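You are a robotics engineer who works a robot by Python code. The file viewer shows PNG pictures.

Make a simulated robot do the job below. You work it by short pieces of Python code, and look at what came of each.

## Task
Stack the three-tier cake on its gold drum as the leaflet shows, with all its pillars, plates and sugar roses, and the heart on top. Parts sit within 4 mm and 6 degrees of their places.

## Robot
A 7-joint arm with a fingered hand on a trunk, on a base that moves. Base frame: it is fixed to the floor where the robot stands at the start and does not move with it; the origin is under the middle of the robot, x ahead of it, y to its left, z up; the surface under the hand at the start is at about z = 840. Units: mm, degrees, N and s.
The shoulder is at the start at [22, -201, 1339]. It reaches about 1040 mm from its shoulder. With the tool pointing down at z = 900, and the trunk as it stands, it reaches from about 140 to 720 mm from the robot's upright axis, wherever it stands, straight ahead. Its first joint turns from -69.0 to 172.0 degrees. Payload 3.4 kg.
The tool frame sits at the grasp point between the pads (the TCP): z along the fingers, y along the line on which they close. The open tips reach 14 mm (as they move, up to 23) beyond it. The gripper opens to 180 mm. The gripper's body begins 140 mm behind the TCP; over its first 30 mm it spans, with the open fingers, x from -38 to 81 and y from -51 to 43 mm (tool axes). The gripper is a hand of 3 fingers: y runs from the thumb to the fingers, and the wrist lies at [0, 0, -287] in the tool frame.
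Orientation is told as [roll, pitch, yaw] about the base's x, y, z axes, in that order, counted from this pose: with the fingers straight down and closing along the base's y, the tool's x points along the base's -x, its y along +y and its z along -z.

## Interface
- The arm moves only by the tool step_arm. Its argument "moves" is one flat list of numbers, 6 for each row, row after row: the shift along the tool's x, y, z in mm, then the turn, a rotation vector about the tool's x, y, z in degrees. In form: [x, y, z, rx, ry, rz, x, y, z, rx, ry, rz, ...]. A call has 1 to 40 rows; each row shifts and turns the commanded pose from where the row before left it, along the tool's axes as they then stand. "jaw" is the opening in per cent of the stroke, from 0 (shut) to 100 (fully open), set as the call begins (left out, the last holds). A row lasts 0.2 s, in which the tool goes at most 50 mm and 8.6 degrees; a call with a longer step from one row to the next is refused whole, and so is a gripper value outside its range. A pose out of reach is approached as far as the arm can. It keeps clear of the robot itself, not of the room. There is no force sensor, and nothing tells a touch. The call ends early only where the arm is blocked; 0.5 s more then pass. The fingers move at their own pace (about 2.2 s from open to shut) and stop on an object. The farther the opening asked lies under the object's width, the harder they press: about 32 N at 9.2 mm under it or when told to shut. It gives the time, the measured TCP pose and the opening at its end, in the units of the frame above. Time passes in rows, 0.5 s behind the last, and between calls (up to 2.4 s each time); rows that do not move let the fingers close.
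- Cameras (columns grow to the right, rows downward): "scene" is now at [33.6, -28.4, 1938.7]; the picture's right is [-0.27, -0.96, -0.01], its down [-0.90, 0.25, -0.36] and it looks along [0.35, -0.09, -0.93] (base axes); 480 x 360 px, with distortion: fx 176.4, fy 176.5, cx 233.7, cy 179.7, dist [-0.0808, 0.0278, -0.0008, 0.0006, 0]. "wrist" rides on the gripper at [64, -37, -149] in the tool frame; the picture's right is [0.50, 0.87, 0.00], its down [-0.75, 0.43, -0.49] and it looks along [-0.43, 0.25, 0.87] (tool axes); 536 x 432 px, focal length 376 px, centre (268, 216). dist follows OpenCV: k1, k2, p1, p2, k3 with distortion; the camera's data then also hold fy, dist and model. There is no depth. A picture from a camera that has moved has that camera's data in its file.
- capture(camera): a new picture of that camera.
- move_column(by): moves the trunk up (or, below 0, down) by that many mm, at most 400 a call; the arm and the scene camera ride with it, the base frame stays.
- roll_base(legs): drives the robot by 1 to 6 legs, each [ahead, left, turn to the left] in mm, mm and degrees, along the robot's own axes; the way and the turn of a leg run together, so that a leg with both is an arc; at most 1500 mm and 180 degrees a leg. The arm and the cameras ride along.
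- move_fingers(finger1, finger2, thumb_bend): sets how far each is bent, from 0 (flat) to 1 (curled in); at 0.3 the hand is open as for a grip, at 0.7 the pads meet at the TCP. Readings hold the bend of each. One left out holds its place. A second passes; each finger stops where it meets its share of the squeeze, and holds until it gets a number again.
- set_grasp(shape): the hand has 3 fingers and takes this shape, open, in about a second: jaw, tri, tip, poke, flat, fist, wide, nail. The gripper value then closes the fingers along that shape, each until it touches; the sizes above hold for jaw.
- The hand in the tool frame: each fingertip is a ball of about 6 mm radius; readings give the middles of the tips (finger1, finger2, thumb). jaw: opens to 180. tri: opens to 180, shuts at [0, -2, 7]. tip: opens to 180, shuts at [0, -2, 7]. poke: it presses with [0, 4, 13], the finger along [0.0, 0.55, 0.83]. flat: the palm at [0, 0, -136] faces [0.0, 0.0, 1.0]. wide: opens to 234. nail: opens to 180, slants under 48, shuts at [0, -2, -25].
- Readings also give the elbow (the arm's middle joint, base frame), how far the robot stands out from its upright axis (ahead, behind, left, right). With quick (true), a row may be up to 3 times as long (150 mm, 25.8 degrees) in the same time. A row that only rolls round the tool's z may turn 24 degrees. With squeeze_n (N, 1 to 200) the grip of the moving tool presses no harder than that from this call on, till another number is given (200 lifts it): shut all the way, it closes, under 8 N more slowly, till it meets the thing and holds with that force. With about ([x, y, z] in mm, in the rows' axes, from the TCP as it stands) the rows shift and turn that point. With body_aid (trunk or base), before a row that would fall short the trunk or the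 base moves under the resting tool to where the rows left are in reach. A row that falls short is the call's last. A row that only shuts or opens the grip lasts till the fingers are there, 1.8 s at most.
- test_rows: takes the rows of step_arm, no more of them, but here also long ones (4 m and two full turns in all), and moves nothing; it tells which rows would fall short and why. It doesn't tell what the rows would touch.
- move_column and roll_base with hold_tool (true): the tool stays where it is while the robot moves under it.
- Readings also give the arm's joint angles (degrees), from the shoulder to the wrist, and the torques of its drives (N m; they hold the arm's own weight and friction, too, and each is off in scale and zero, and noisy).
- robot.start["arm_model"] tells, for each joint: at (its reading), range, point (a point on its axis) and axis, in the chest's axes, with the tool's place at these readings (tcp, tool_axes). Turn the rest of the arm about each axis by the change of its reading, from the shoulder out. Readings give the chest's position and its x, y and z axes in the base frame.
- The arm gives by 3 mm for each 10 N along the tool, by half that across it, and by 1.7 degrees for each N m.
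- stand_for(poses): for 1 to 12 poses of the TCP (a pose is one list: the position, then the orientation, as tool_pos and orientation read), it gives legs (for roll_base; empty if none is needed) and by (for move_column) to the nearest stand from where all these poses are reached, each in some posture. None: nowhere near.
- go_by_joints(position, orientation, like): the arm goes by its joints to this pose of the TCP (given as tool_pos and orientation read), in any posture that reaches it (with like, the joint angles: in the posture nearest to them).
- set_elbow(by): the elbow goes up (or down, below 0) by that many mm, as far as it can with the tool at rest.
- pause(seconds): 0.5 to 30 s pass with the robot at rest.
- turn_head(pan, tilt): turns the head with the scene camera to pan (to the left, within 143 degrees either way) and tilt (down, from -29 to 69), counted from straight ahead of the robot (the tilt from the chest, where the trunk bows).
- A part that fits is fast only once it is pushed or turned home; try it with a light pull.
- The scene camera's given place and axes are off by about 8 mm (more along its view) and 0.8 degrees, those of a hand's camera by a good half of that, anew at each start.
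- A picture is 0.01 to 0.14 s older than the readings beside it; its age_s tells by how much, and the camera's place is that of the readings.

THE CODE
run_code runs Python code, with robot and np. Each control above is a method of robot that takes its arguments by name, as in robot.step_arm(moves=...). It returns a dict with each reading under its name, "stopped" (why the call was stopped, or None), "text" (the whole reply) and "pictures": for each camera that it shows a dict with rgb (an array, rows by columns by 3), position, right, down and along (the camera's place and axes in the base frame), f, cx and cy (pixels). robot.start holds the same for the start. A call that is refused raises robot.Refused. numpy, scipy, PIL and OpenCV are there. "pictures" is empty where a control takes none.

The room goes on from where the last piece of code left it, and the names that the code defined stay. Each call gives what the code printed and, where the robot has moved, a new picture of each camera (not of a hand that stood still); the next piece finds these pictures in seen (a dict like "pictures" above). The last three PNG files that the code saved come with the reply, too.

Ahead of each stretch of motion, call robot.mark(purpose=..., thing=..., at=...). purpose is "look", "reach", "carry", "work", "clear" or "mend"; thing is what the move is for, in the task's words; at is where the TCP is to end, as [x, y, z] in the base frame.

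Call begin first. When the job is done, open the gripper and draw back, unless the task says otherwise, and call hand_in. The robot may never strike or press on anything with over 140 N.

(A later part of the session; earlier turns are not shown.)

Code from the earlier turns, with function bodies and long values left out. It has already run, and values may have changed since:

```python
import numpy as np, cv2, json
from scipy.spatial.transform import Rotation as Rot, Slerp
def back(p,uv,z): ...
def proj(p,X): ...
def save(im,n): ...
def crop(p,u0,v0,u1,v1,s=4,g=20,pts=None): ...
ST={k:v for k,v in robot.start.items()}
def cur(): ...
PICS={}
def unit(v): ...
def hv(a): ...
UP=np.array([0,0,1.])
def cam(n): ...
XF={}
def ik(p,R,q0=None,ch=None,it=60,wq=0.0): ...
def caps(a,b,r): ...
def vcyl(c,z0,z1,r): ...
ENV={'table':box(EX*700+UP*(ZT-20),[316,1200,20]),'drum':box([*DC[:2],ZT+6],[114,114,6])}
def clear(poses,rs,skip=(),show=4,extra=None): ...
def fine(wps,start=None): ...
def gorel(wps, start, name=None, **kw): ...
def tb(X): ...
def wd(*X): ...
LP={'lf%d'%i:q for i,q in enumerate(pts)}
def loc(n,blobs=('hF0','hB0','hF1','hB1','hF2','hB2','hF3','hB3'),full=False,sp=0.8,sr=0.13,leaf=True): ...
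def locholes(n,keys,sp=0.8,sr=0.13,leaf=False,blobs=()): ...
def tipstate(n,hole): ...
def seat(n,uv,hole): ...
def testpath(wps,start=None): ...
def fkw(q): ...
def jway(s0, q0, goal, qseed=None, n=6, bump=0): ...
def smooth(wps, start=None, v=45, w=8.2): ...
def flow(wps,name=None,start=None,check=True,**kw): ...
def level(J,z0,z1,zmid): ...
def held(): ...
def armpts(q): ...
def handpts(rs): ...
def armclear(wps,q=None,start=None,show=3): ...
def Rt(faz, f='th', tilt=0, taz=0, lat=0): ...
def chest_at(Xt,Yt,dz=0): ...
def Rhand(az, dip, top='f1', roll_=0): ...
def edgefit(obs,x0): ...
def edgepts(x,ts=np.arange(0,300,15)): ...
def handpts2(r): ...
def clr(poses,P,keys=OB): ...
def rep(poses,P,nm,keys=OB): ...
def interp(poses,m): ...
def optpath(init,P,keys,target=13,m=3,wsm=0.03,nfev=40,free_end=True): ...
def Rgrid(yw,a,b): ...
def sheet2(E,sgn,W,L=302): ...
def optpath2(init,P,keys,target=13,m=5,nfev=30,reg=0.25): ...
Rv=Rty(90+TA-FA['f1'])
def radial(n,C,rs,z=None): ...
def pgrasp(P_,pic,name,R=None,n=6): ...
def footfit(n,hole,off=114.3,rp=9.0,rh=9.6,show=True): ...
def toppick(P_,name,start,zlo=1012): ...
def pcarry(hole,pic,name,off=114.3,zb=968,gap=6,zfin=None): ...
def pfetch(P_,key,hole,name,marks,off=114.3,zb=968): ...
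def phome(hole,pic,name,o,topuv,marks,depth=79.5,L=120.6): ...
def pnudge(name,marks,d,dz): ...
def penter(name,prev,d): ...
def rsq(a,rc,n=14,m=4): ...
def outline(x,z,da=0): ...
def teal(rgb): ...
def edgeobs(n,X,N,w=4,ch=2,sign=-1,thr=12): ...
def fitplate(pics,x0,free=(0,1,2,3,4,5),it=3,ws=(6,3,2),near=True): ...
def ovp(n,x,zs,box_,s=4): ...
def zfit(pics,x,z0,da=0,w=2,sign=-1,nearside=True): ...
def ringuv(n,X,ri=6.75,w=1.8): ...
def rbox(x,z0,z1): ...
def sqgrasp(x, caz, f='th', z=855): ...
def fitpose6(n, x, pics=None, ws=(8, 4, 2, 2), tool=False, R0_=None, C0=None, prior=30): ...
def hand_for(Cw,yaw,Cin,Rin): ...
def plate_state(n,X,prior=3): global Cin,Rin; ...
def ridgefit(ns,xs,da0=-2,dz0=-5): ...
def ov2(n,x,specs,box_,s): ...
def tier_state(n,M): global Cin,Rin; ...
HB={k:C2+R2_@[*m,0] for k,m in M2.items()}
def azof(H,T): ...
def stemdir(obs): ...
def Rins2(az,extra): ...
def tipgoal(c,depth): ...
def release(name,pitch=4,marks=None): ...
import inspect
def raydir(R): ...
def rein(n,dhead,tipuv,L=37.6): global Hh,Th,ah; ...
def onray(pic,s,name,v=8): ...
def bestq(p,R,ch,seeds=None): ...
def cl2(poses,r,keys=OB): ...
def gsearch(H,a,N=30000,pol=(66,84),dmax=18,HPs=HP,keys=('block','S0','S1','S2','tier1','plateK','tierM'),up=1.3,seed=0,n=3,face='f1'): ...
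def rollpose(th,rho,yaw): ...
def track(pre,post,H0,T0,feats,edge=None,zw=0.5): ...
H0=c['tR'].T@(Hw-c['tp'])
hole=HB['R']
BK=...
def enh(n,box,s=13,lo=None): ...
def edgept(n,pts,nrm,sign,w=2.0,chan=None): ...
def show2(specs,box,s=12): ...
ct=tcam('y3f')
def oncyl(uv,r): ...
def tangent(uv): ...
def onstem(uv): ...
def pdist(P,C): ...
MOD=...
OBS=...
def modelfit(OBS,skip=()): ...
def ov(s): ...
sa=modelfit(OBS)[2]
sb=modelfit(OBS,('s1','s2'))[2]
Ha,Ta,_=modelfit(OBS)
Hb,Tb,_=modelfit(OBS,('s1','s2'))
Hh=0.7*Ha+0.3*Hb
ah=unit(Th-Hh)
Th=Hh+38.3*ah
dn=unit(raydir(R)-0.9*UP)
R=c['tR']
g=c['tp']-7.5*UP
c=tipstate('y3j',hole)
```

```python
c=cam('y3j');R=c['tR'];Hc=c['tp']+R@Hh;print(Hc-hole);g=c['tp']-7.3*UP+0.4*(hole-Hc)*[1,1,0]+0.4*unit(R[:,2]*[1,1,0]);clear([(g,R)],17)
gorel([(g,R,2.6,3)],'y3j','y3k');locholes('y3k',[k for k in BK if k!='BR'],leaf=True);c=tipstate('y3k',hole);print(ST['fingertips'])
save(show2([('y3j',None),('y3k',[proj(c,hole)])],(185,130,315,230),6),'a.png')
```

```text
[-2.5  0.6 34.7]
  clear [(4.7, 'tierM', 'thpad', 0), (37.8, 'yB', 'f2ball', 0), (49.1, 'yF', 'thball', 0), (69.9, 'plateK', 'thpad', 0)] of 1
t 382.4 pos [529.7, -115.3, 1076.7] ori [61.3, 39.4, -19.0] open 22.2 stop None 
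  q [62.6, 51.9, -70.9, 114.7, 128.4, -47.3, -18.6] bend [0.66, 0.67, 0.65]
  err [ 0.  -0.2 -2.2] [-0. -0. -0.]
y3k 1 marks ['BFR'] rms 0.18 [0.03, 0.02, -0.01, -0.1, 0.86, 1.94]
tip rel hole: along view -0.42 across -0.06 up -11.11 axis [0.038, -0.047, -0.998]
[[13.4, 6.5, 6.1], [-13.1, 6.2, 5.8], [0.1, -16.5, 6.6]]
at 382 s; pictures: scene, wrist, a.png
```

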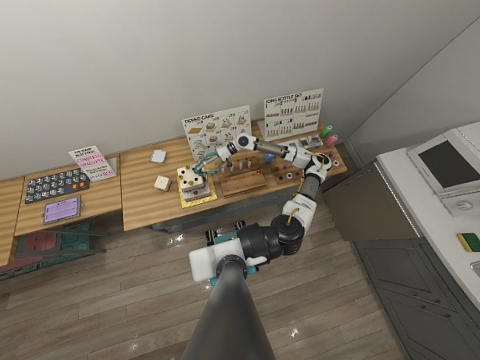

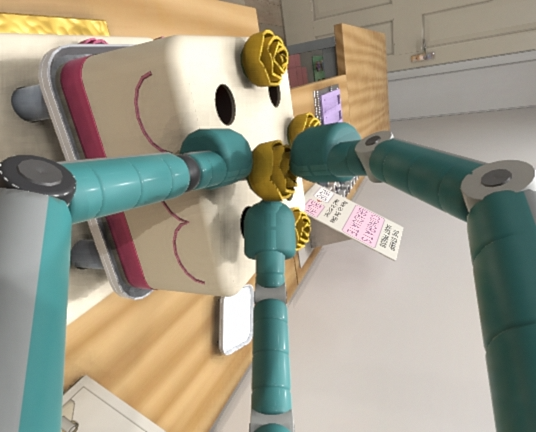

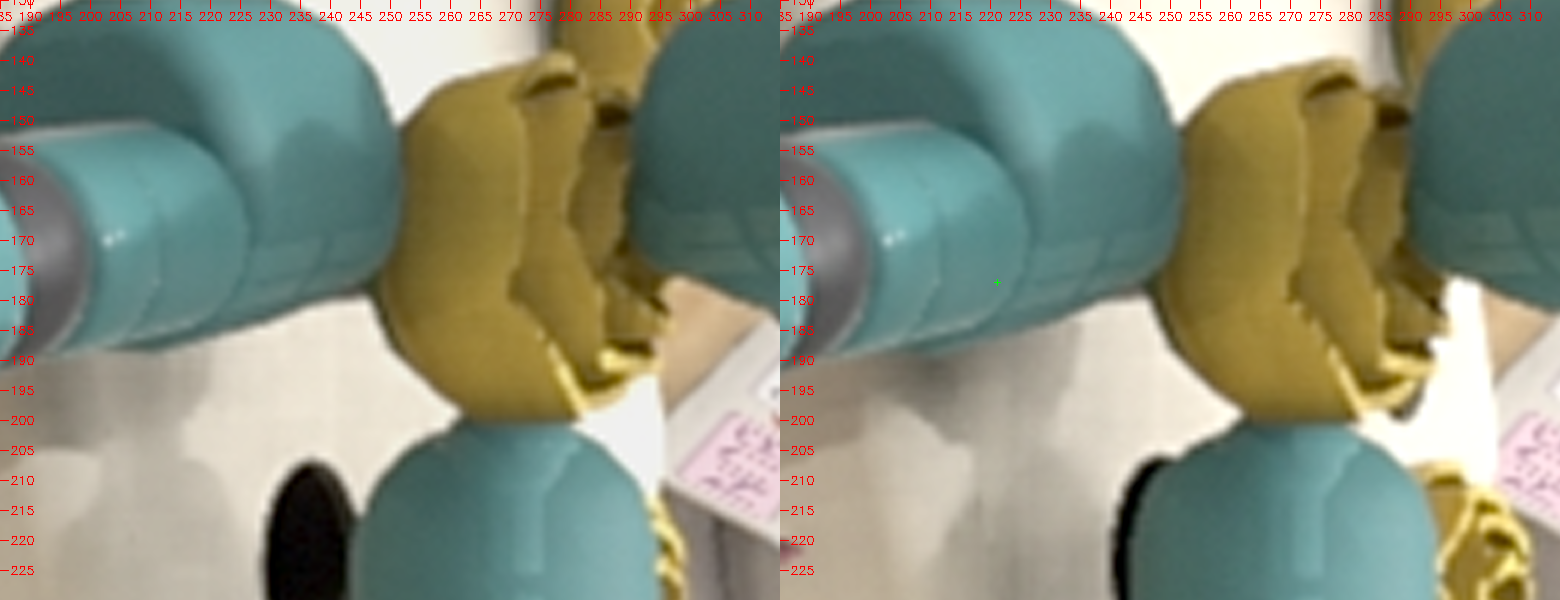

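```python
release('y3l',4,[k for k in BK if k!='BR'])
```

```text
t 384.2 pos [530.9, -130.8, 1085.2] ori [56.9, 38.1, -21.7] open 35.4 stop None 
  q [65.6, 53.4, -71.4, 116.1, 126.0, -49.3, -14.6] bend [0.62, 0.62, 0.62]
  err [ 1.2 -0.5 -0.5] [ 0.3 -0.   0.1]
y3l 8 marks ['BBL', 'BFR', 'BBR'] rms 0.26 [-0.11, 0.1, -0.19, -0.99, 0.25, 2.45]
at 384 s; pictures: scene, wrist, a.png
```

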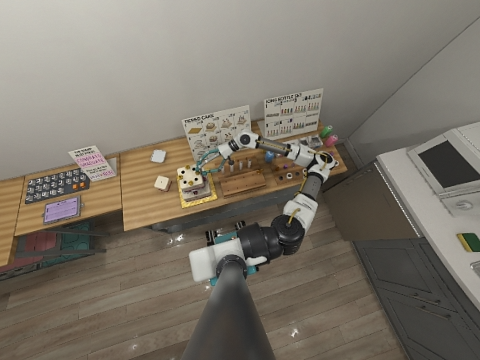

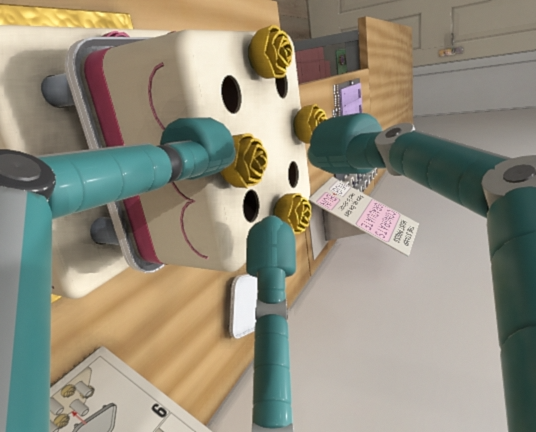

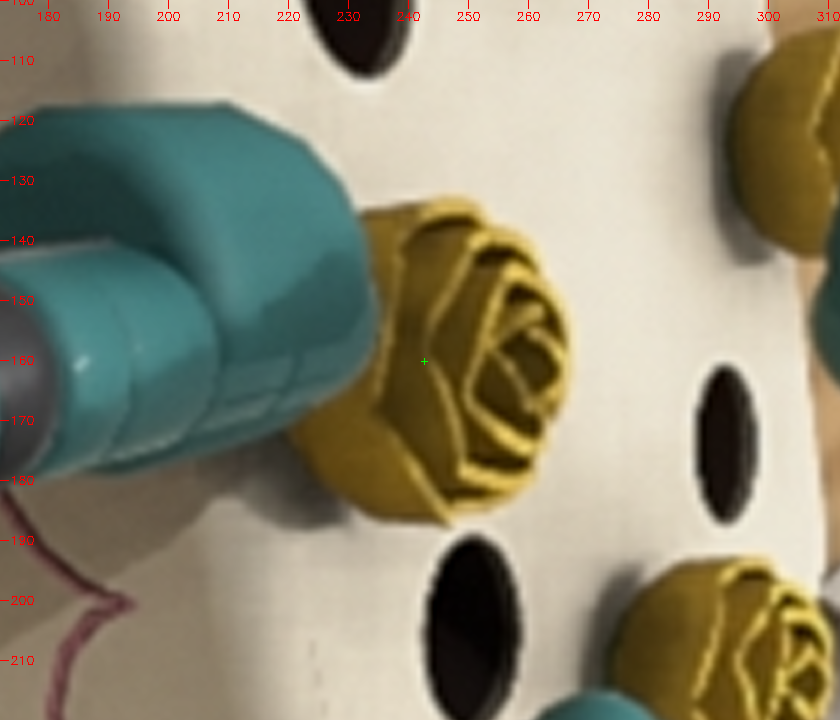

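```python
ENV['yR']=caps(HB['R']+10.5*UP,HB['R']+10.5*UP,13.5)
print(Rv,[k for k in PICS if k[0]=='l'])
```

```text
[[-0.3  0.9  0. ]
 [ 0.9  0.3  0. ]
 [ 0.   0.  -1. ]] ['leaf', 'l0a', 'l0b', 'l0c', 'l0d', 'l0e', 'l0f', 'l0g', 'l0h', 'l1a', 'l1b', 'l1c', 'l1d', 'l1e', 'l1f', 'l1g', 'l1h', 'l1i', 'l2a', 'l2b', 'l2c', 'l2d', 'l2e', 'l2g', 'l2h', 'l2i', 'l3a', 'l3b', 'l3c', 'l3d', 'l3e', 'l3g', 'l3h', 'l3i']
at 384 s; pictures: none, as the robot has not moved
```

```python
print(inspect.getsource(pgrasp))
p=PICS['leaf'];print(type(p), p['rgb'].shape if isinstance(p,dict) else p.shape)
im=p['rgb'] if isinstance(p,dict) else p
save(im,'a.png')
save(np.hstack([crop(PICS[n],200,50,350,230,3,g=20) for n in('l3d','l3e','l3g')]),'b.png')
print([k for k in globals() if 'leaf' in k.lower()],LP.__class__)
```

```text
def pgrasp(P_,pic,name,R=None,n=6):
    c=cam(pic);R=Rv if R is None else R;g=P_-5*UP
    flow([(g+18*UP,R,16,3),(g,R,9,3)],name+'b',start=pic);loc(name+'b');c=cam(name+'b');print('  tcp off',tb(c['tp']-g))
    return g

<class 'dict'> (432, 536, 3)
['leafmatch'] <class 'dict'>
at 384 s; pictures: a.png, b.png
```

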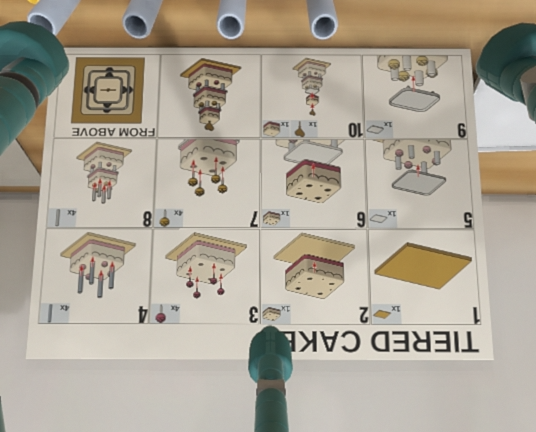

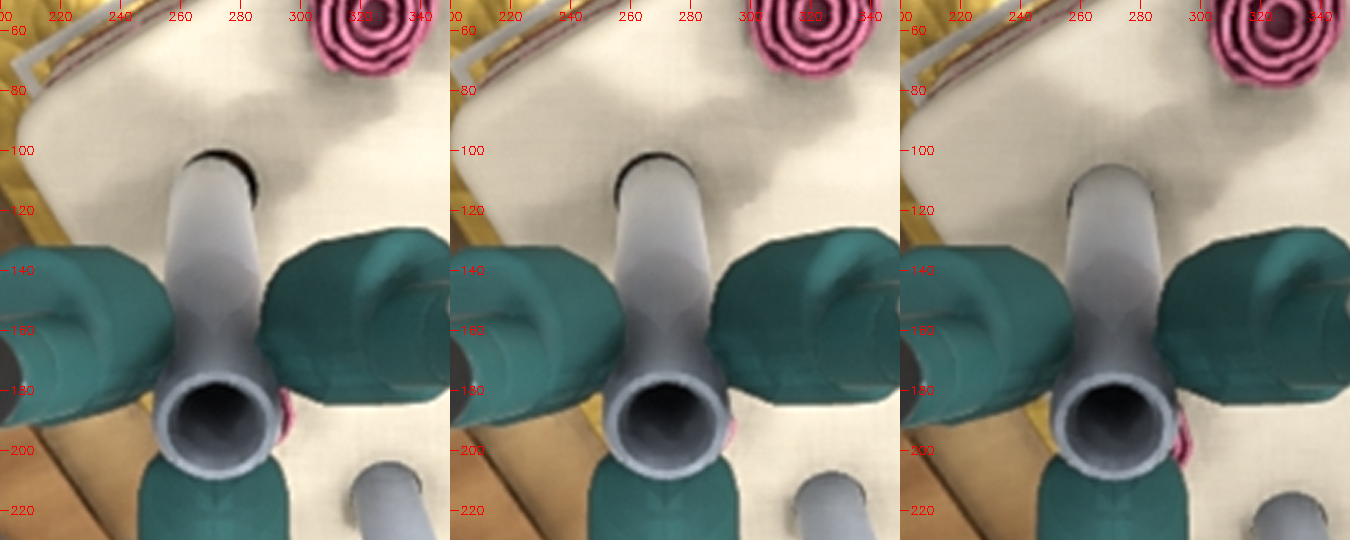

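```python
TAG='short pillar'
for k in('FR','BR','FL','BL'):
    out=[]
    for f1 in(30,60,90,105,120,135,150,165):
        R=Rt(f1,'f1');g=HB[k]+(32.6-5-1.5)*UP;out.append((f1,cl2([(g,R)],21.2,['yB','yF','yL','yR','tierM'])[0]))
    print(k,out)
for f1 in(90,150):
    R=Rt(f1,'f1');q=np.array([65,50,-75,115,90,-85,10.])
    for nm_,P_ in [('S0',XF['S0']),('S3',XF['S3']),('S3hi',XF['S3']+230*UP),('FR',HB['FR']+125*UP),('FRlo',HB['FR']+27*UP),('BL',HB['BL']+125*UP),('FL',HB['FL']+125*UP)]:
        q,e=ik(P_,R,q);print(f1,nm_,q.round(),round(e,1))
```

```text
FR [(30, 0.3), (60, 0.4), (90, -3.9), (105, -3.7), (120, -3.9), (135, -3.4), (150, 0.3), (165, 5.6)]
BR [(30, 0.1), (60, -4.3), (90, -3.9), (105, -3.4), (120, 0.3), (135, 5.5), (150, 0.1), (165, -3.7)]
FL [(30, -3.9), (60, 0.3), (90, 0.4), (105, -3.3), (120, -3.9), (135, -3.7), (150, -3.9), (165, -3.4)]
BL [(30, -3.9), (60, -4.3), (90, -0.1), (105, 5.4), (120, 0.4), (135, -3.3), (150, -3.9), (165, -4.1)]
90 S0 [ 69.  39. -81. 117.  73. -93.  47.] 0.0
90 S3 [ 67.  61. -79. 119.  76. -88.  28.] 0.0
90 S3hi [  89.   59.  -68.  118.  100. -109.   31.] 0.0
90 FR [  92.   17.  -72.  118.  101. -106.   73.] 0.0
90 FRlo [  82.   18.  -78.  121.   88. -102.   72.] 0.0
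90 BL [  93.    7.  -74.  100.   95. -106.   64.] 0.0
90 FL [  93.    8.  -72.  110.   98. -106.   74.] 0.0
150 S0 [ 70.  39. -83. 117.  74. -92. -13.] 0.0
150 S3 [ 69.  61. -80. 119.  76. -87. -32.] 0.0
150 S3hi [  90.   59.  -69.  118.  100. -108.  -30.] 0.0
150 FR [  94.   17.  -73.  118.  101. -105.   12.] 0.0
150 FRlo [  84.   18.  -79.  121.   89. -101.   12.] 0.0
150 BL [  94.    7.  -75.  100.   96. -105.    4.] 0.0
150 FL [  94.    8.  -73.  110.   99. -105.   14.] 0.0
at 384 s; pictures: none, as the robot has not moved
```

```python
Rv=Rt(165,'f1');P_=XF['S0'];p,R=cur();q0=np.array(ST['joint angles']);w1=(p+wd(3,-22,14),R);q1,_=ik(*w1,q0);goal=(P_+42*UP,Rv)
W,qg=jway(w1,q1,goal,[70,39,-83,117,74,-92,-28],n=4)
pos=[wd(556,-92,1095),wd(567,-122,1075),wd(578,-148,1035),goal[0]]
wps=[(w1[0],w1[1],25,5)]+[(a,w[1]) for a,w in zip(pos,W)];wps[-1]=(goal[0],goal[1],30,8)
o_=clear(fine(wps)[2:],24,show=4);armclear(wps)
if o_[0][0]>15:
    robot.mark(purpose='reach',thing=TAG,at=(P_-5*UP).round(1).tolist())
    flow(wps,'s0a',jaw=13);loc('s0a');c=cam('s0a');print(tb(c['tp']-goal[0]))
    save(crop(PICS['s0a'],220,90,320,200,6,g=10,pts=[proj(c,P_)]),'a.png')
```

```text
goal q [ 74.  39. -80. 119.  78. -95. -27.] err 0.0
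  clear [(28.1, 'yR', 'thball', 0), (32.0, 'S0', 'thball', 29), (34.5, 'tierM', 'thball', 0), (39.2, 'S1', 'thball', 29)] of 30
  arm [(156.3, 'yR', 5, 19), (163.4, 'tierM', 5, 19), (176.6, 'S3', 3, 0)] q [ 82.  40. -90. 119.  82. -88. -26.] ikerr 0.0
t 387.3 pos [548.2, -257.3, 991.5] ori [0.0, -0.1, 5.3] open 30.1 stop None 
  q [83.0, 39.0, -90.5, 119.0, 82.4, -88.5, -24.8] bend [0.63, 0.63, 0.64]
  rows 12 err [-1.1 -0.4  1.9] [ 0.  -0.1 -0. ] elbow [335.5, -554.8, 1295.1]
s0a 13 marks ['hB0'] rms 0.14 [0.05, 0.03, 0.0, -0.09, 0.02, -0.14]
[-1.1 -0.6  1.7]
at 387 s; pictures: scene, wrist, a.png
```

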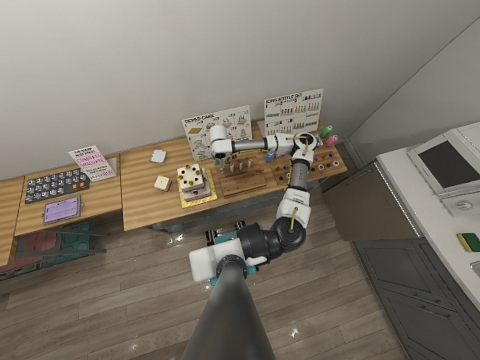

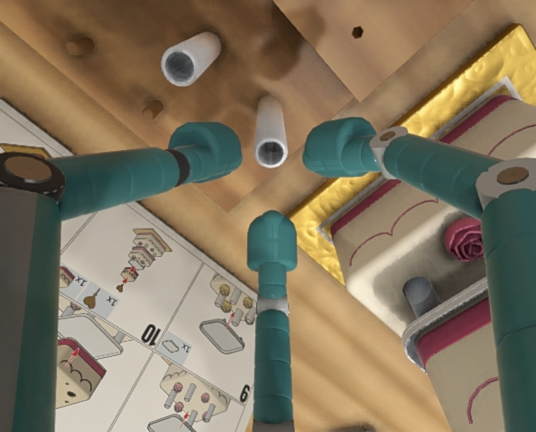

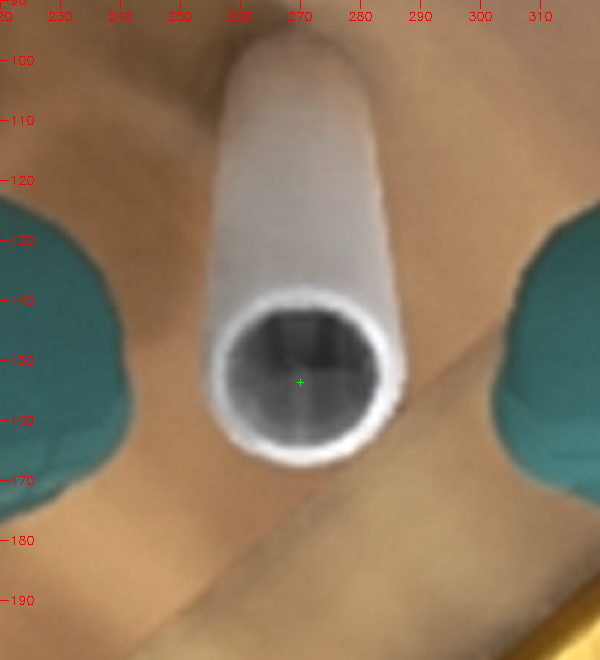

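```python
def pcarry(hole,pic,name,off=94.3,zb=1084,gap=6):
    c=cam(pic);p,R=c['tp'],c['tR'];g=hole+(gap+off)*UP;hi=zb+off;pt=tb(p);gt=tb(g)
    def at(y,z): t=(y-pt[1])/(gt[1]-pt[1]);return wd(pt[0]+t*(gt[0]-pt[0]),y,z)
    y1=-82.0;n=abs(gt[1]-pt[1])
    wps=[(p+24*UP,R,12,3),(p+45*UP,R,30,3),(at(pt[1]+0.35*(y1-pt[1]),p[2]+45+0.55*(hi-p[2]-45)),Rv,45,3),(at(y1,hi-8),Rv,45,3),(at(y1+25,hi),Rv,40,3),(at(gt[1]-8,hi),Rv,40,3),(g*[1,1,0]+(hi-10)*UP,Rv,22,3),(g,Rv,12,3)]
    ex=np.array([[0,0,z,9] for z in np.linspace(0,off-9,10)]+[[6*np.cos(a),6*np.sin(a),off-3,3] for a in np.arange(8)*np.pi/4])
    o=clear(fine(wps,(p,R))[4:-3],15,extra=ex)
    if o[0][0]<7: print('too near');return
    robot.mark(purpose='carry',thing=TAG,at=(hole+27*UP).round(1).tolist())
    return flow(wps,name,start=pic)
hole=HB['FR'];P_=back(c,(270.7,152.7),947.5);marks=['BFL','BBR','BBL']
res=pfetch(P_,'S0',hole,'s0',marks,off=94.3,zb=1084)
if res: (d,gap),o=res
```

```text
t 388.8 pos [550.8, -256.6, 942.4] ori [0.0, -0.2, 5.3] open 30.1 stop None 
  q [79.2, 38.4, -94.2, 117.1, 76.8, -84.4, -25.1] bend [0.63, 0.63, 0.64]
  rows 5 err [ 2.1  0.2 -0.1] [ 0.  -0.2 -0. ] elbow [331.3, -549.7, 1272.7]
s0b 11 marks ['hB0'] rms 0.16 [0.05, 0.09, -0.01, -1.05, -0.15, -0.58]
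  tcp off [ 1.   0.3 -0.7]
t 390.3 pos [550.0, -256.6, 941.2] ori [0.0, -0.2, 5.3] open 13.0 stop None 
  q [79.2, 38.5, -94.2, 117.2, 76.8, -84.3, -25.2] bend [0.67, 0.67, 0.68]
  tips [[12.7, 6.4, 7.4], [-12.4, 6.8, 7.7], [0.2, -9.3, 6.6]]
  clear [(13.9, 'yR', 'held', 37), (17.2, 'yF', 'held', 41), (24.1, 'tierM', 'held', 41), (36.9, 'S1', 'thpad', 0)] of 42
t 393.3 pos [500.5, -81.3, 1149.4] ori [0.0, 0.1, 5.2] open 12.6 stop None 
  q [98.5, 17.6, -81.3, 117.7, 102.3, -96.3, -3.4] bend [0.67, 0.67, 0.68]
  rows 12 err [ 0.4  2.9 -0.9] [-0.   0.1 -0.1] elbow [409.5, -432.3, 1393.3]
s0d 2 marks [] rms 0.01 [-0.01, 0.01, -0.01, -0.07, -0.09, -0.02]
[-0.1  2.9 99.5]
foot in tool [-0.3  1.  94.4] hole seen off [-0.4 -0.3] foot->hole [-0.81, -4.16] gap 5.1 rms 14.1
at 393 s; pictures: scene, wrist, a.png
```

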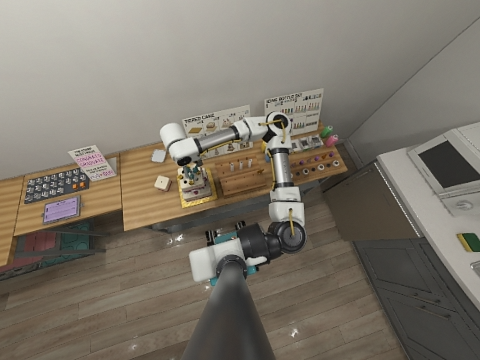

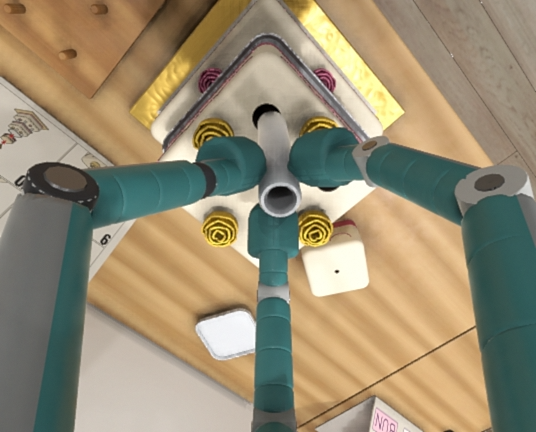

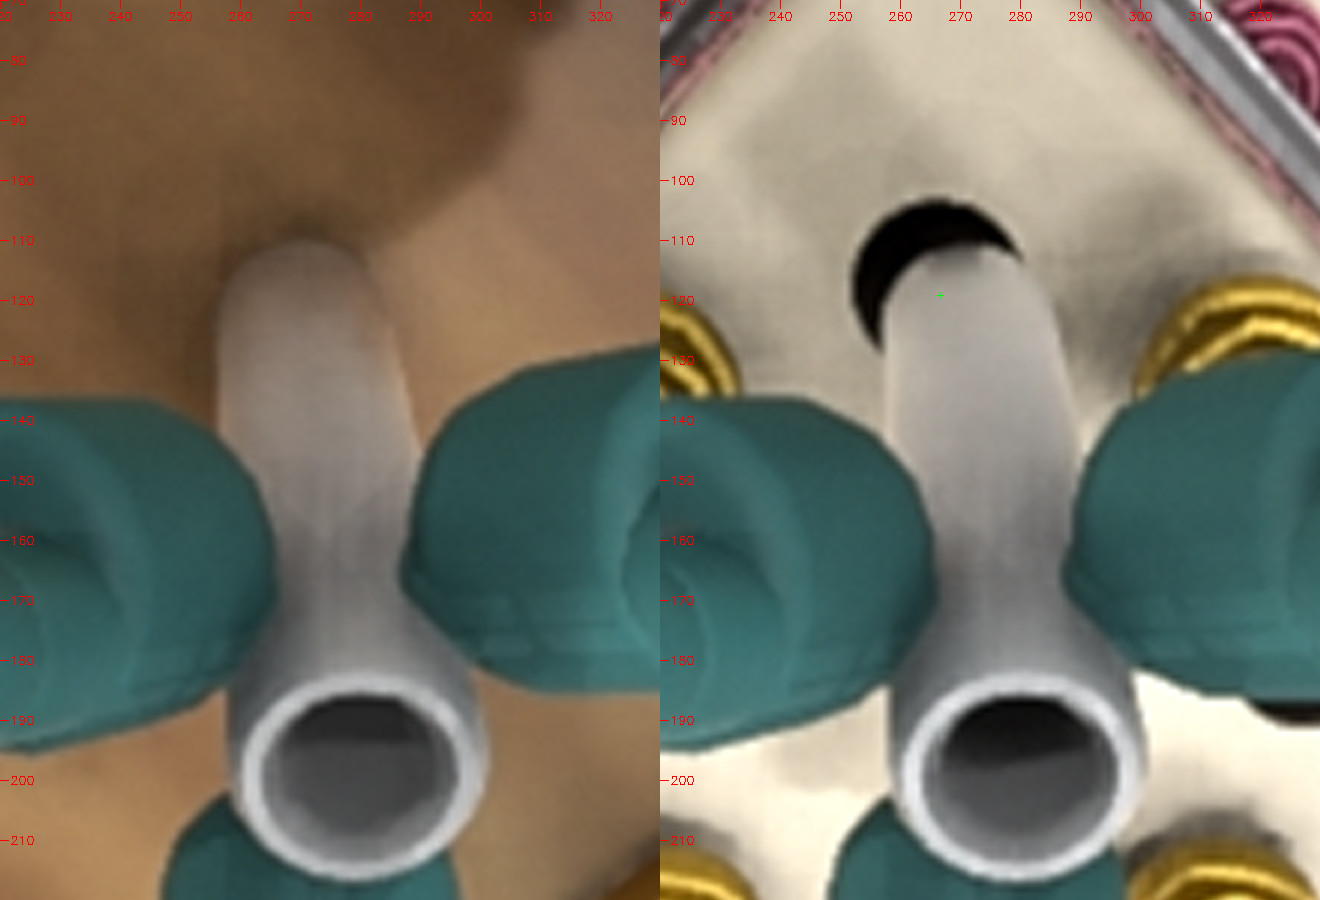

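```python
d,gap=pnudge('s0e',marks,d*1.15,gap-2.2)
save(crop(PICS['s0e'],240,95,300,145,10,g=10),'a.png')
```

```text
t 394.0 pos [499.8, -88.3, 1146.4] ori [0.1, 0.1, 5.2] open 12.6 stop None 
  q [98.3, 18.4, -81.4, 118.4, 102.0, -96.2, -3.7] bend [0.67, 0.67, 0.68]
  err [ 0.2 -2.2 -0.1] [ 0.1  0.  -0. ]
s0e 2 marks [] rms 0.08 [0.06, -0.01, 0.07, 0.08, 0.62, 0.04]
[ 0.4 -3.4 96.5]
foot in tool [ 0.1  1.2 94.4] hole seen off [-0.2 -1.6] foot->hole [0.39, 0.42] gap 2.1 rms 8.9
at 394 s; pictures: scene, wrist, a.png
```

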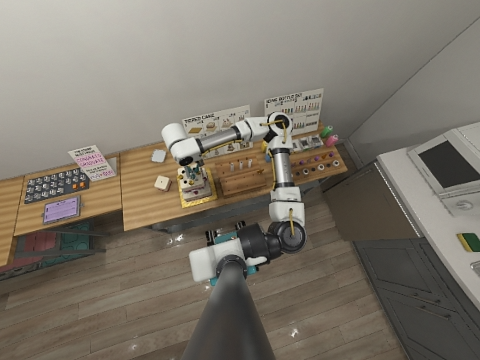

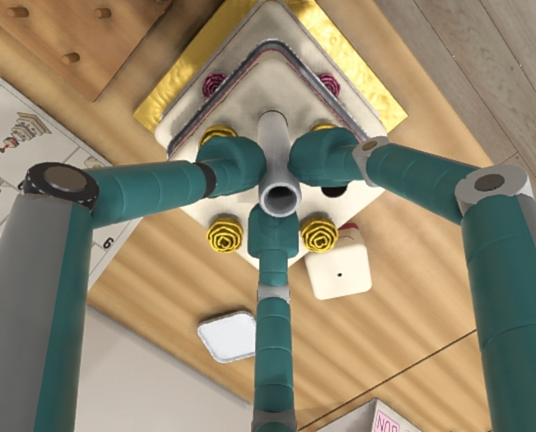

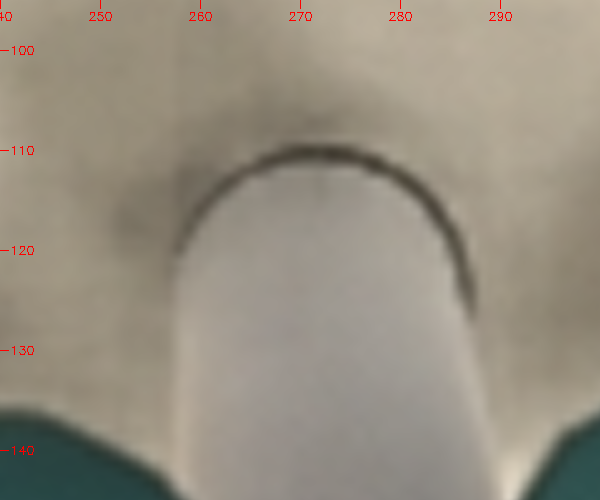

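```python
penter('s0g','s0e',d*0.7);print(ST['fingertips'])
```

```text
t 395.6 pos [500.2, -86.5, 1136.0] ori [0.0, 0.1, 5.2] open 12.6 stop None 
  q [97.3, 18.5, -82.2, 119.0, 100.7, -95.6, -3.4] bend [0.67, 0.67, 0.68]
  err [0.1 1.5 0.6] [-0.1 -0.   0. ]
[[12.8, 7.7, 6.7], [-12.0, 7.9, 7.1], [0.2, -9.3, 6.6]]
at 396 s; pictures: scene, wrist, a.png
```

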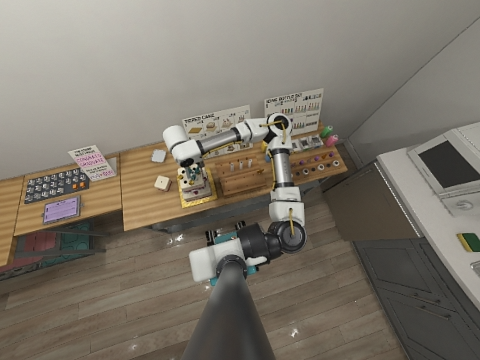

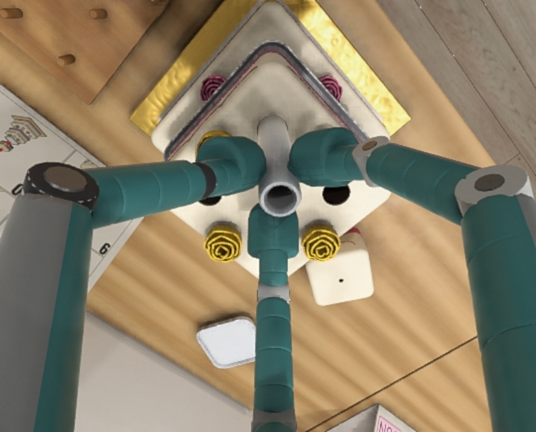

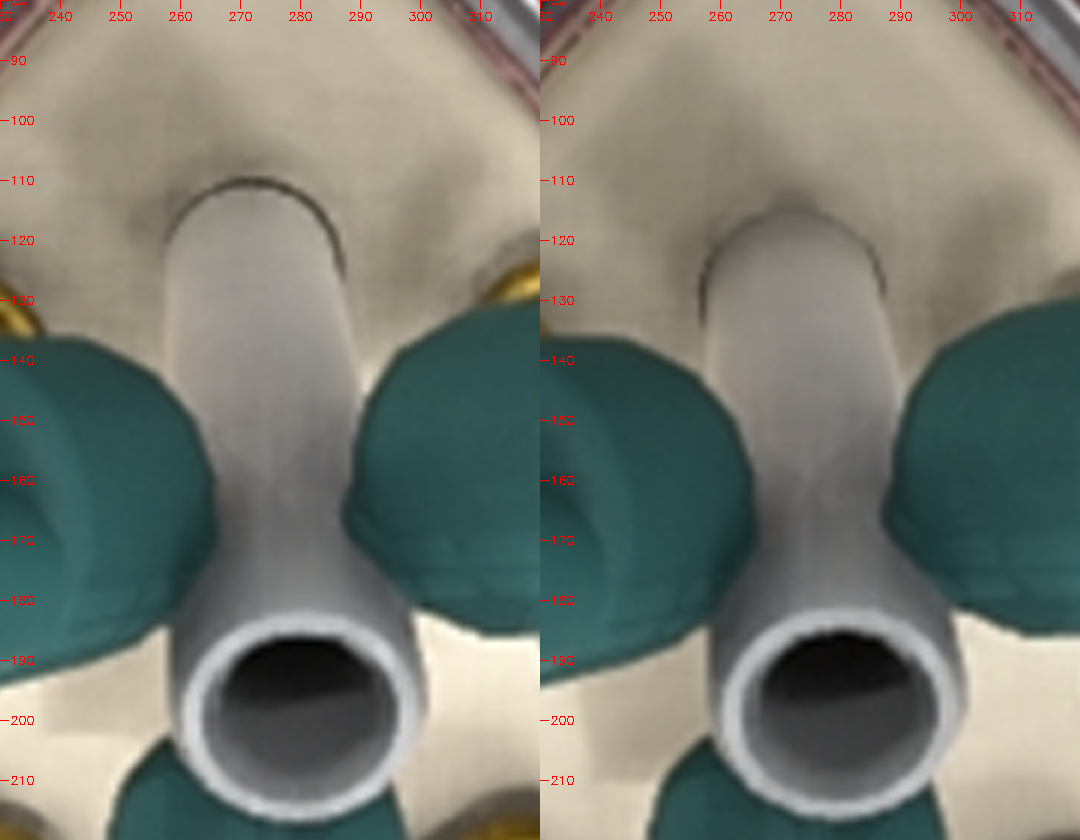

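```python
def rims(n,keys=('FR','BR','FL','BL')): return proj(cam(n),np.vstack([HB[k]+9.6*hv(a) for k in keys for a in range(0,360,30)]))
locholes('s0g',marks,leaf=True);c=cam('s0g');print(tb(c['tp']-hole))
save(crop(PICS['s0g'],180,100,370,270,6,g=10,pts=np.vstack([rims('s0g'),proj(c,np.array([HB[k]+20*UP for k in 'BL']))])),'a.png')
```

```text
s0g 3 marks ['BFL'] rms 0.15 [-0.01, 0.07, -0.07, -0.36, 0.4, 0.19]
[ 0.1 -1.9 86.3]
at 396 s; pictures: a.png
```

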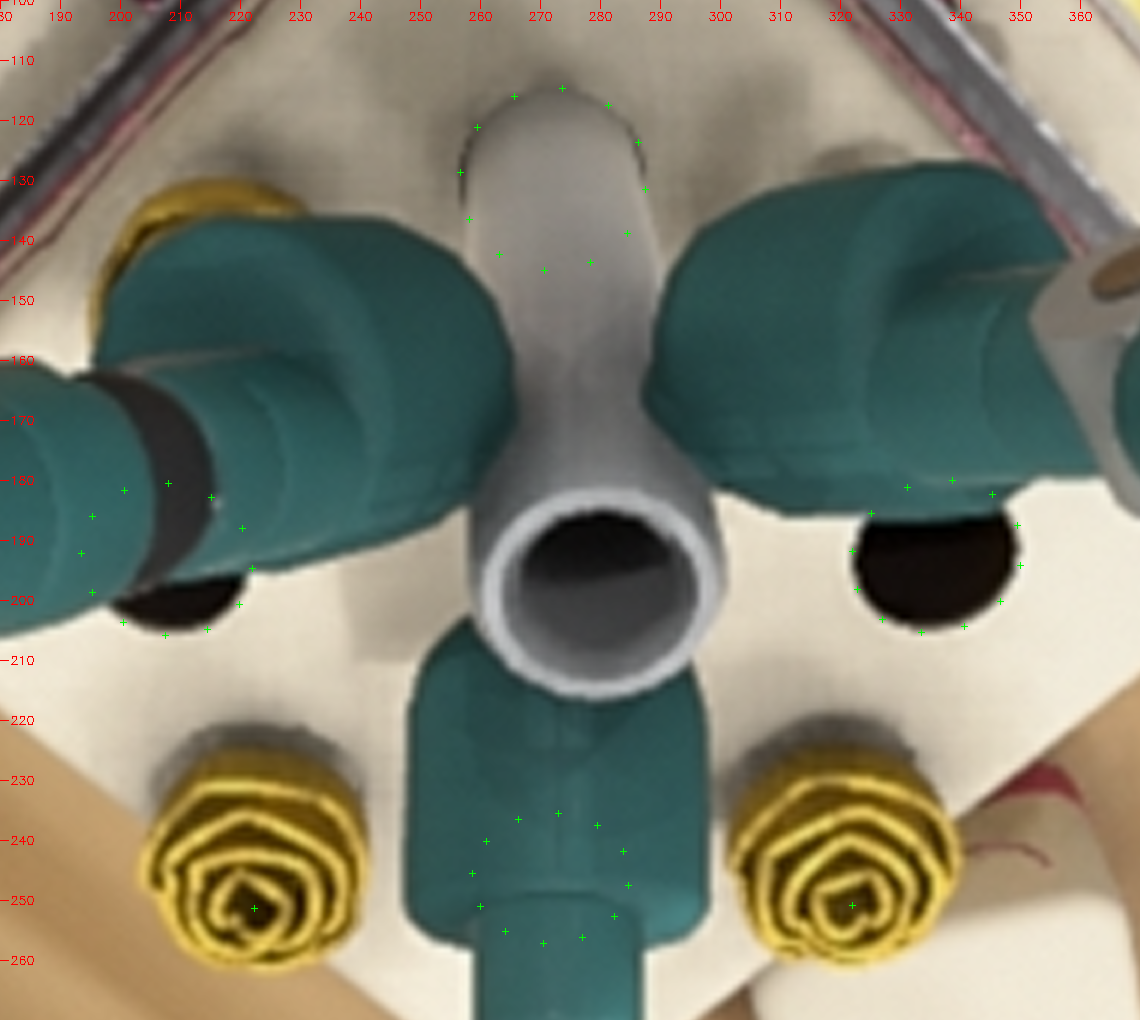

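```python
phome(hole,'s0g','s0',o,(279.8,198.7),marks,depth=68.8,L=100.6)
```

```text
s0g 3 marks ['BFL'] rms 0.15 [-0.01, 0.07, -0.07, -0.36, 0.4, 0.19]
top in tool [-0.2  3.9  0. ] move [  0.8  -2.1 -60.7]
t 397.3 pos [500.4, -87.9, 1076.9] ori [-0.1, -0.2, 5.3] open 11.6 stop None 
  q [92.3, 19.2, -87.0, 120.9, 93.1, -92.4, -3.0] bend [0.67, 0.67, 0.69]
  rows 6 err [-0.2  0.3  1.4] [-0.1 -0.2 -0. ] elbow [413.2, -443.5, 1348.6]
s0h 2 marks ['BFL', 'BBR'] rms 0.13 [0.01, 0.01, -0.03, 0.04, -0.32, -0.09]
  depth 67.5 lateral [-0.2 -0.1]
t 399.9 pos [500.5, -88.4, 1114.5] ori [-0.1, -0.2, 5.3] open 30.9 stop None 
  q [95.5, 19.0, -84.3, 120.3, 97.6, -94.2, -3.1] bend [0.63, 0.63, 0.63]
  err [ 0.1 -0.5 -2.4] [ 0. -0. -0.]
s0i 5 marks ['BFL', 'BBR'] rms 0.17 [-0.1, 0.08, -0.18, -0.75, 0.35, 0.45]
at 400 s; pictures: scene, wrist, b.png
```

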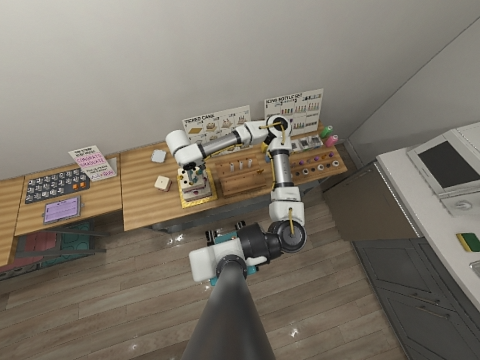

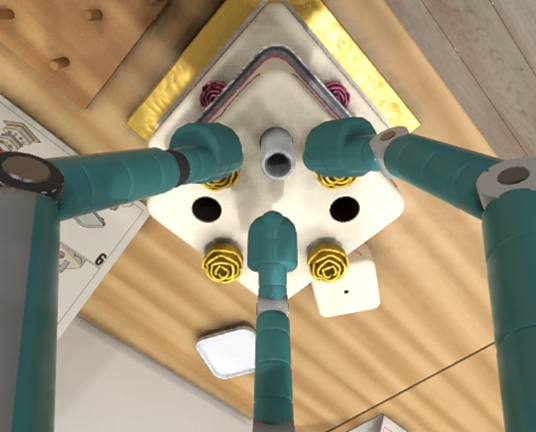

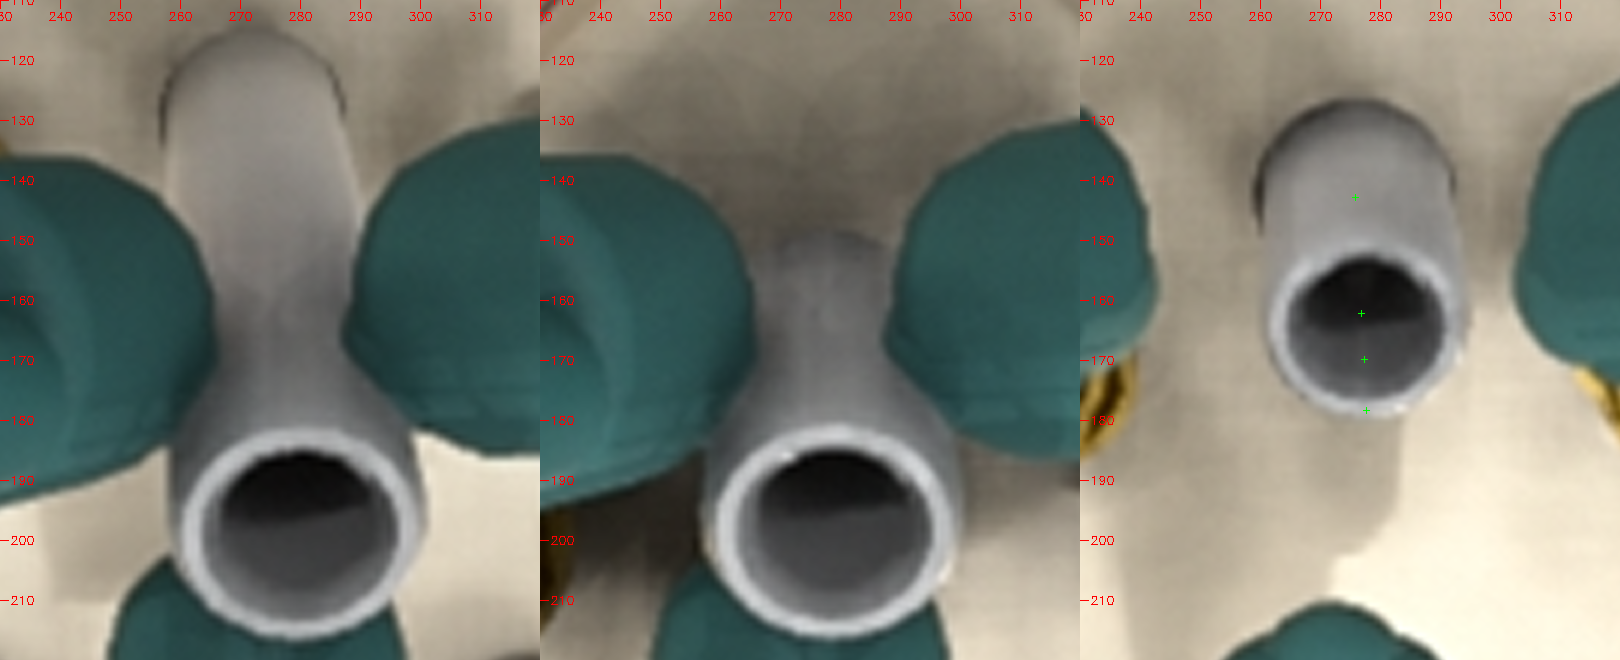

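```python
ENV['sFR']=vcyl(HB['FR'],1050,1083.5,9)
def toppick2(P_,name,start):
    c=cam(start);pre=P_+42*UP;a=tb(c['tp']);b=tb(pre);R0_=c['tR']
    def at(y,z):
        t=(y-a[1])/(b[1]-a[1]);return wd(a[0]+t*(b[0]-a[0]),y,z),Rot.from_rotvec(min(1,t*1.15)*Rot.from_matrix(Rv@R0_.T).as_rotvec()).as_matrix()@R0_
    wps=[(*at(a[1]-15,1124),35,8),(*at(-85,1118),45,8),(*at(-85+0.8*(b[1]+85),1035),45,8),(pre,Rv,28,8)]
    o=clear(fine(wps,(c['tp'],c['tR'])),21.5,show=4)
    if o[0][0]<12: print('too near');return
    robot.mark(purpose='reach',thing=TAG,at=(P_-5*UP).round(1).tolist())
    flow(wps,name+'a',start=start);loc(name+'a');c=cam(name+'a');print(tb(c['tp']-pre))
    save(crop(PICS[name+'a'],220,90,320,200,6,g=10,pts=[proj(c,P_)]),'a.png')
Rv=Rt(135,'f1');toppick2(XF['S1'],'s1','s0i')
```

```text
clear [(22.8, 'sFR', 'f1ball', 0), (30.8, 'S1', 'f1ball', 36), (35.7, 'yR', 'f2ball', 4), (40.1, 'S2', 'thball', 36)] of 37
t 402.1 pos [540.0, -317.2, 987.9] ori [-0.3, 0.0, -24.2] open 30.9 stop None 
  q [84.5, 46.6, -92.9, 120.5, 82.6, -86.4, -1.1] bend [0.63, 0.63, 0.63]
  rows 8 err [ 0.8 -0.9 -1.4] [-0.3  0.1  0.5] elbow [295.0, -587.0, 1309.4]
s1a 23 marks ['hB0'] rms 0.13 [0.02, -0.03, -0.03, 0.22, -0.62, 0.54]
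[ 1.3 -1.3 -0.8]
at 402 s; pictures: scene, wrist, a.png
```

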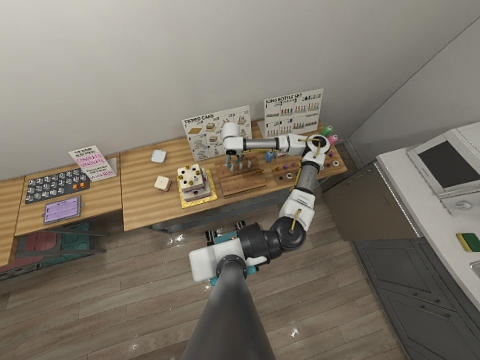

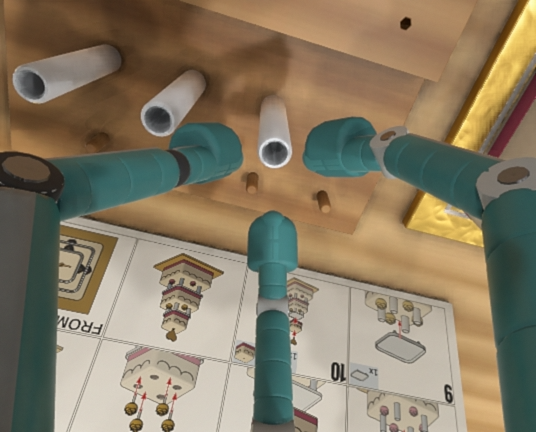

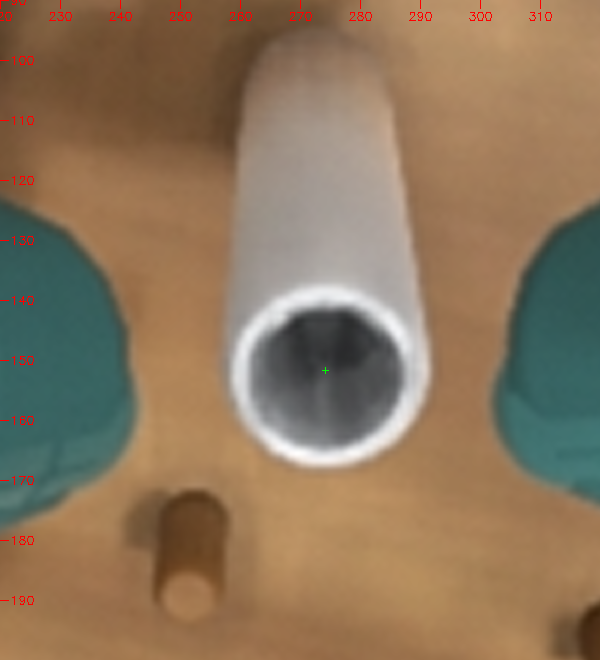

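```python
c=cam('s1a');hole=HB['BR'];P_=back(c,(274.5,152.3),947.4);marks=['BFL','BBL']
res=pfetch(P_,'S1',hole,'s1',marks,off=94.3,zb=1084)
if res: (d,gap),o=res
```

```text
t 403.4 pos [540.2, -315.4, 943.7] ori [0.3, 0.0, -24.7] open 30.9 stop None 
  q [80.1, 46.2, -94.8, 119.1, 77.6, -82.9, -0.9] bend [0.63, 0.63, 0.63]
  rows 4 err [0.8 0.8 1.3] [ 0.3 -0.1 -0. ] elbow [299.6, -584.7, 1284.0]
s1b 16 marks ['hB0'] rms 0.16 [-0.05, 0.07, -0.02, -0.37, -0.67, -0.06]
  tcp off [0.4 0.2 1.2]
t 404.9 pos [539.9, -315.3, 943.5] ori [0.3, 0.0, -24.7] open 14.8 stop None 
  q [80.1, 46.3, -94.8, 119.1, 77.6, -82.8, -0.9] bend [0.67, 0.67, 0.67]
  tips [[11.3, 7.1, 6.3], [-11.0, 6.1, 6.7], [-0.1, -12.1, 7.1]]
  clear [(16.9, 'yB', 'held', 44), (17.0, 'yR', 'held', 44), (24.1, 'tierM', 'held', 44), (37.9, 'S2', 'thpad', 0)] of 45
t 408.1 pos [562.2, -93.5, 1152.2] ori [0.1, 0.0, -24.8] open 14.8 stop None 
  q [98.7, 16.6, -83.6, 107.5, 100.2, -96.0, 17.1] bend [0.67, 0.67, 0.67]
  rows 13 err [ 1.5  0.9 -0. ] [ 0.1 -0.  -0.1] elbow [414.0, -428.6, 1395.9]
s1d 18 marks ['BFL'] rms 0.18 [-0.06, 0.1, -0.08, -0.38, -0.02, 0.72]
[  0.9   1.  103. ]
foot in tool [-1.1  0.2 96.3] hole seen off [ 0.5 -0.2] foot->hole [-1.57, -0.89] gap 6.7 rms 8.4
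at 408 s; pictures: scene, wrist, a.png
```

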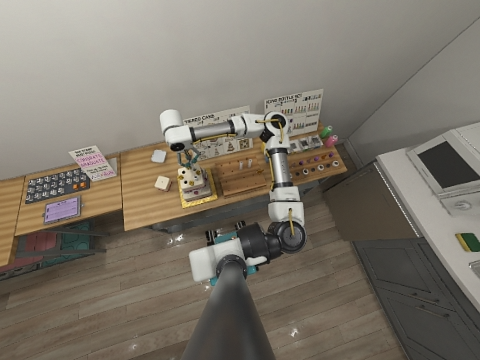

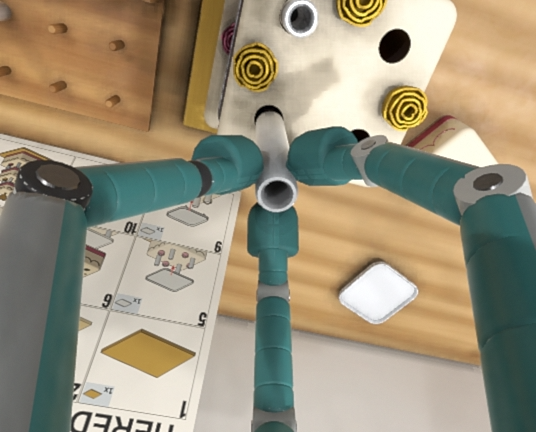

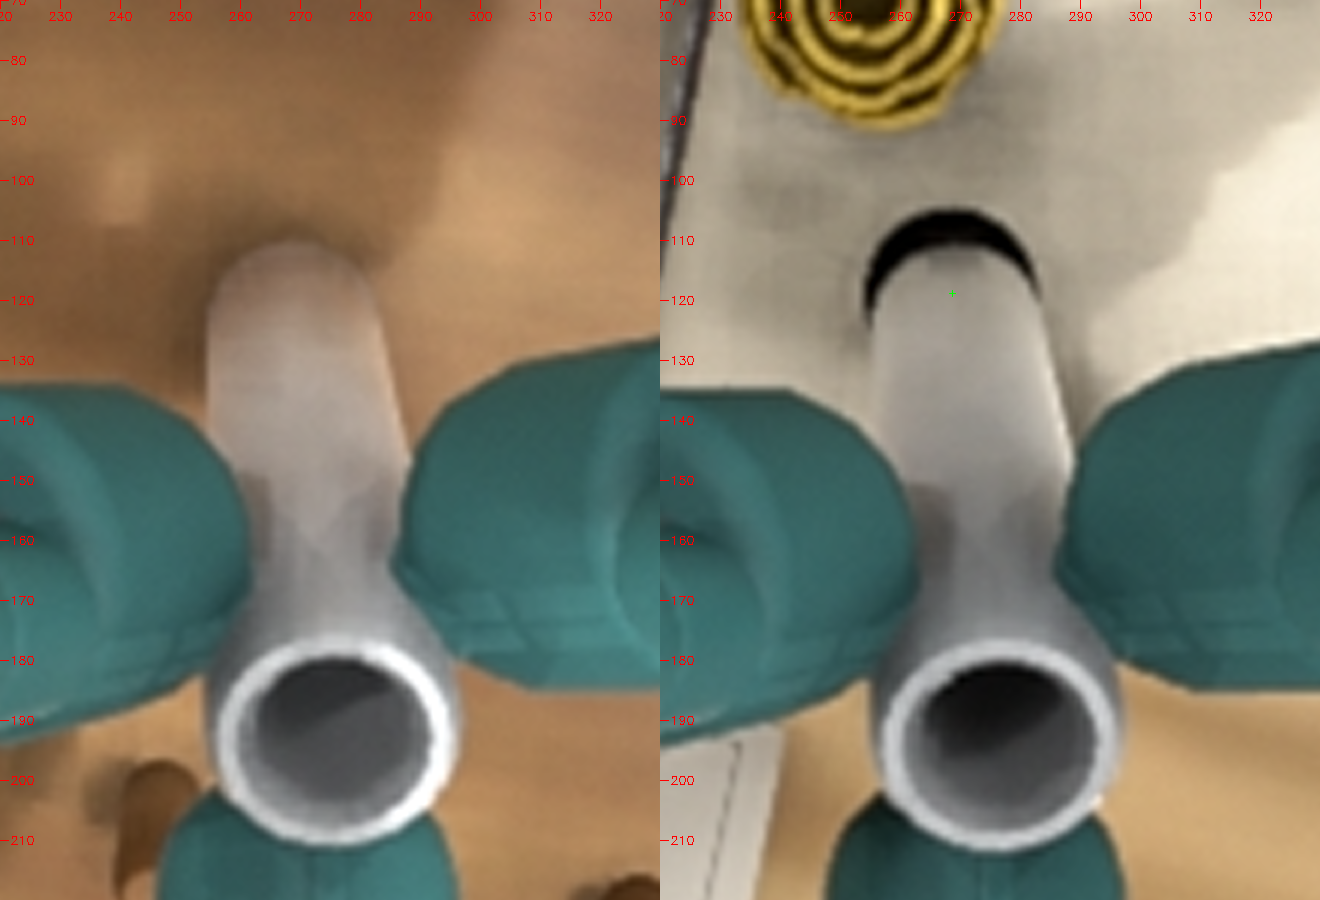

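```python
d,gap=pnudge('s1e',marks,d*1.0,gap-2.2)
save(crop(PICS['s1e'],240,95,300,145,10,g=10),'a.png')
```

```text
t 408.8 pos [560.8, -93.9, 1147.6] ori [0.2, -0.1, -24.8] open 14.9 stop None 
  q [98.3, 16.8, -83.8, 108.0, 99.8, -95.7, 17.3] bend [0.67, 0.67, 0.67]
  err [ 0.2  0.5 -0.1] [ 0.  -0.1  0. ]
s1e 18 marks ['BFL'] rms 0.20 [-0.09, 0.11, -0.13, -0.44, -0.07, 1.07]
[-0.4  0.3 98.8]
foot in tool [-1.   0.1 96.3] hole seen off [ 0.4 -0.2] foot->hole [-0.37, -0.35] gap 2.4 rms 7.7
at 409 s; pictures: scene, wrist, a.png
```

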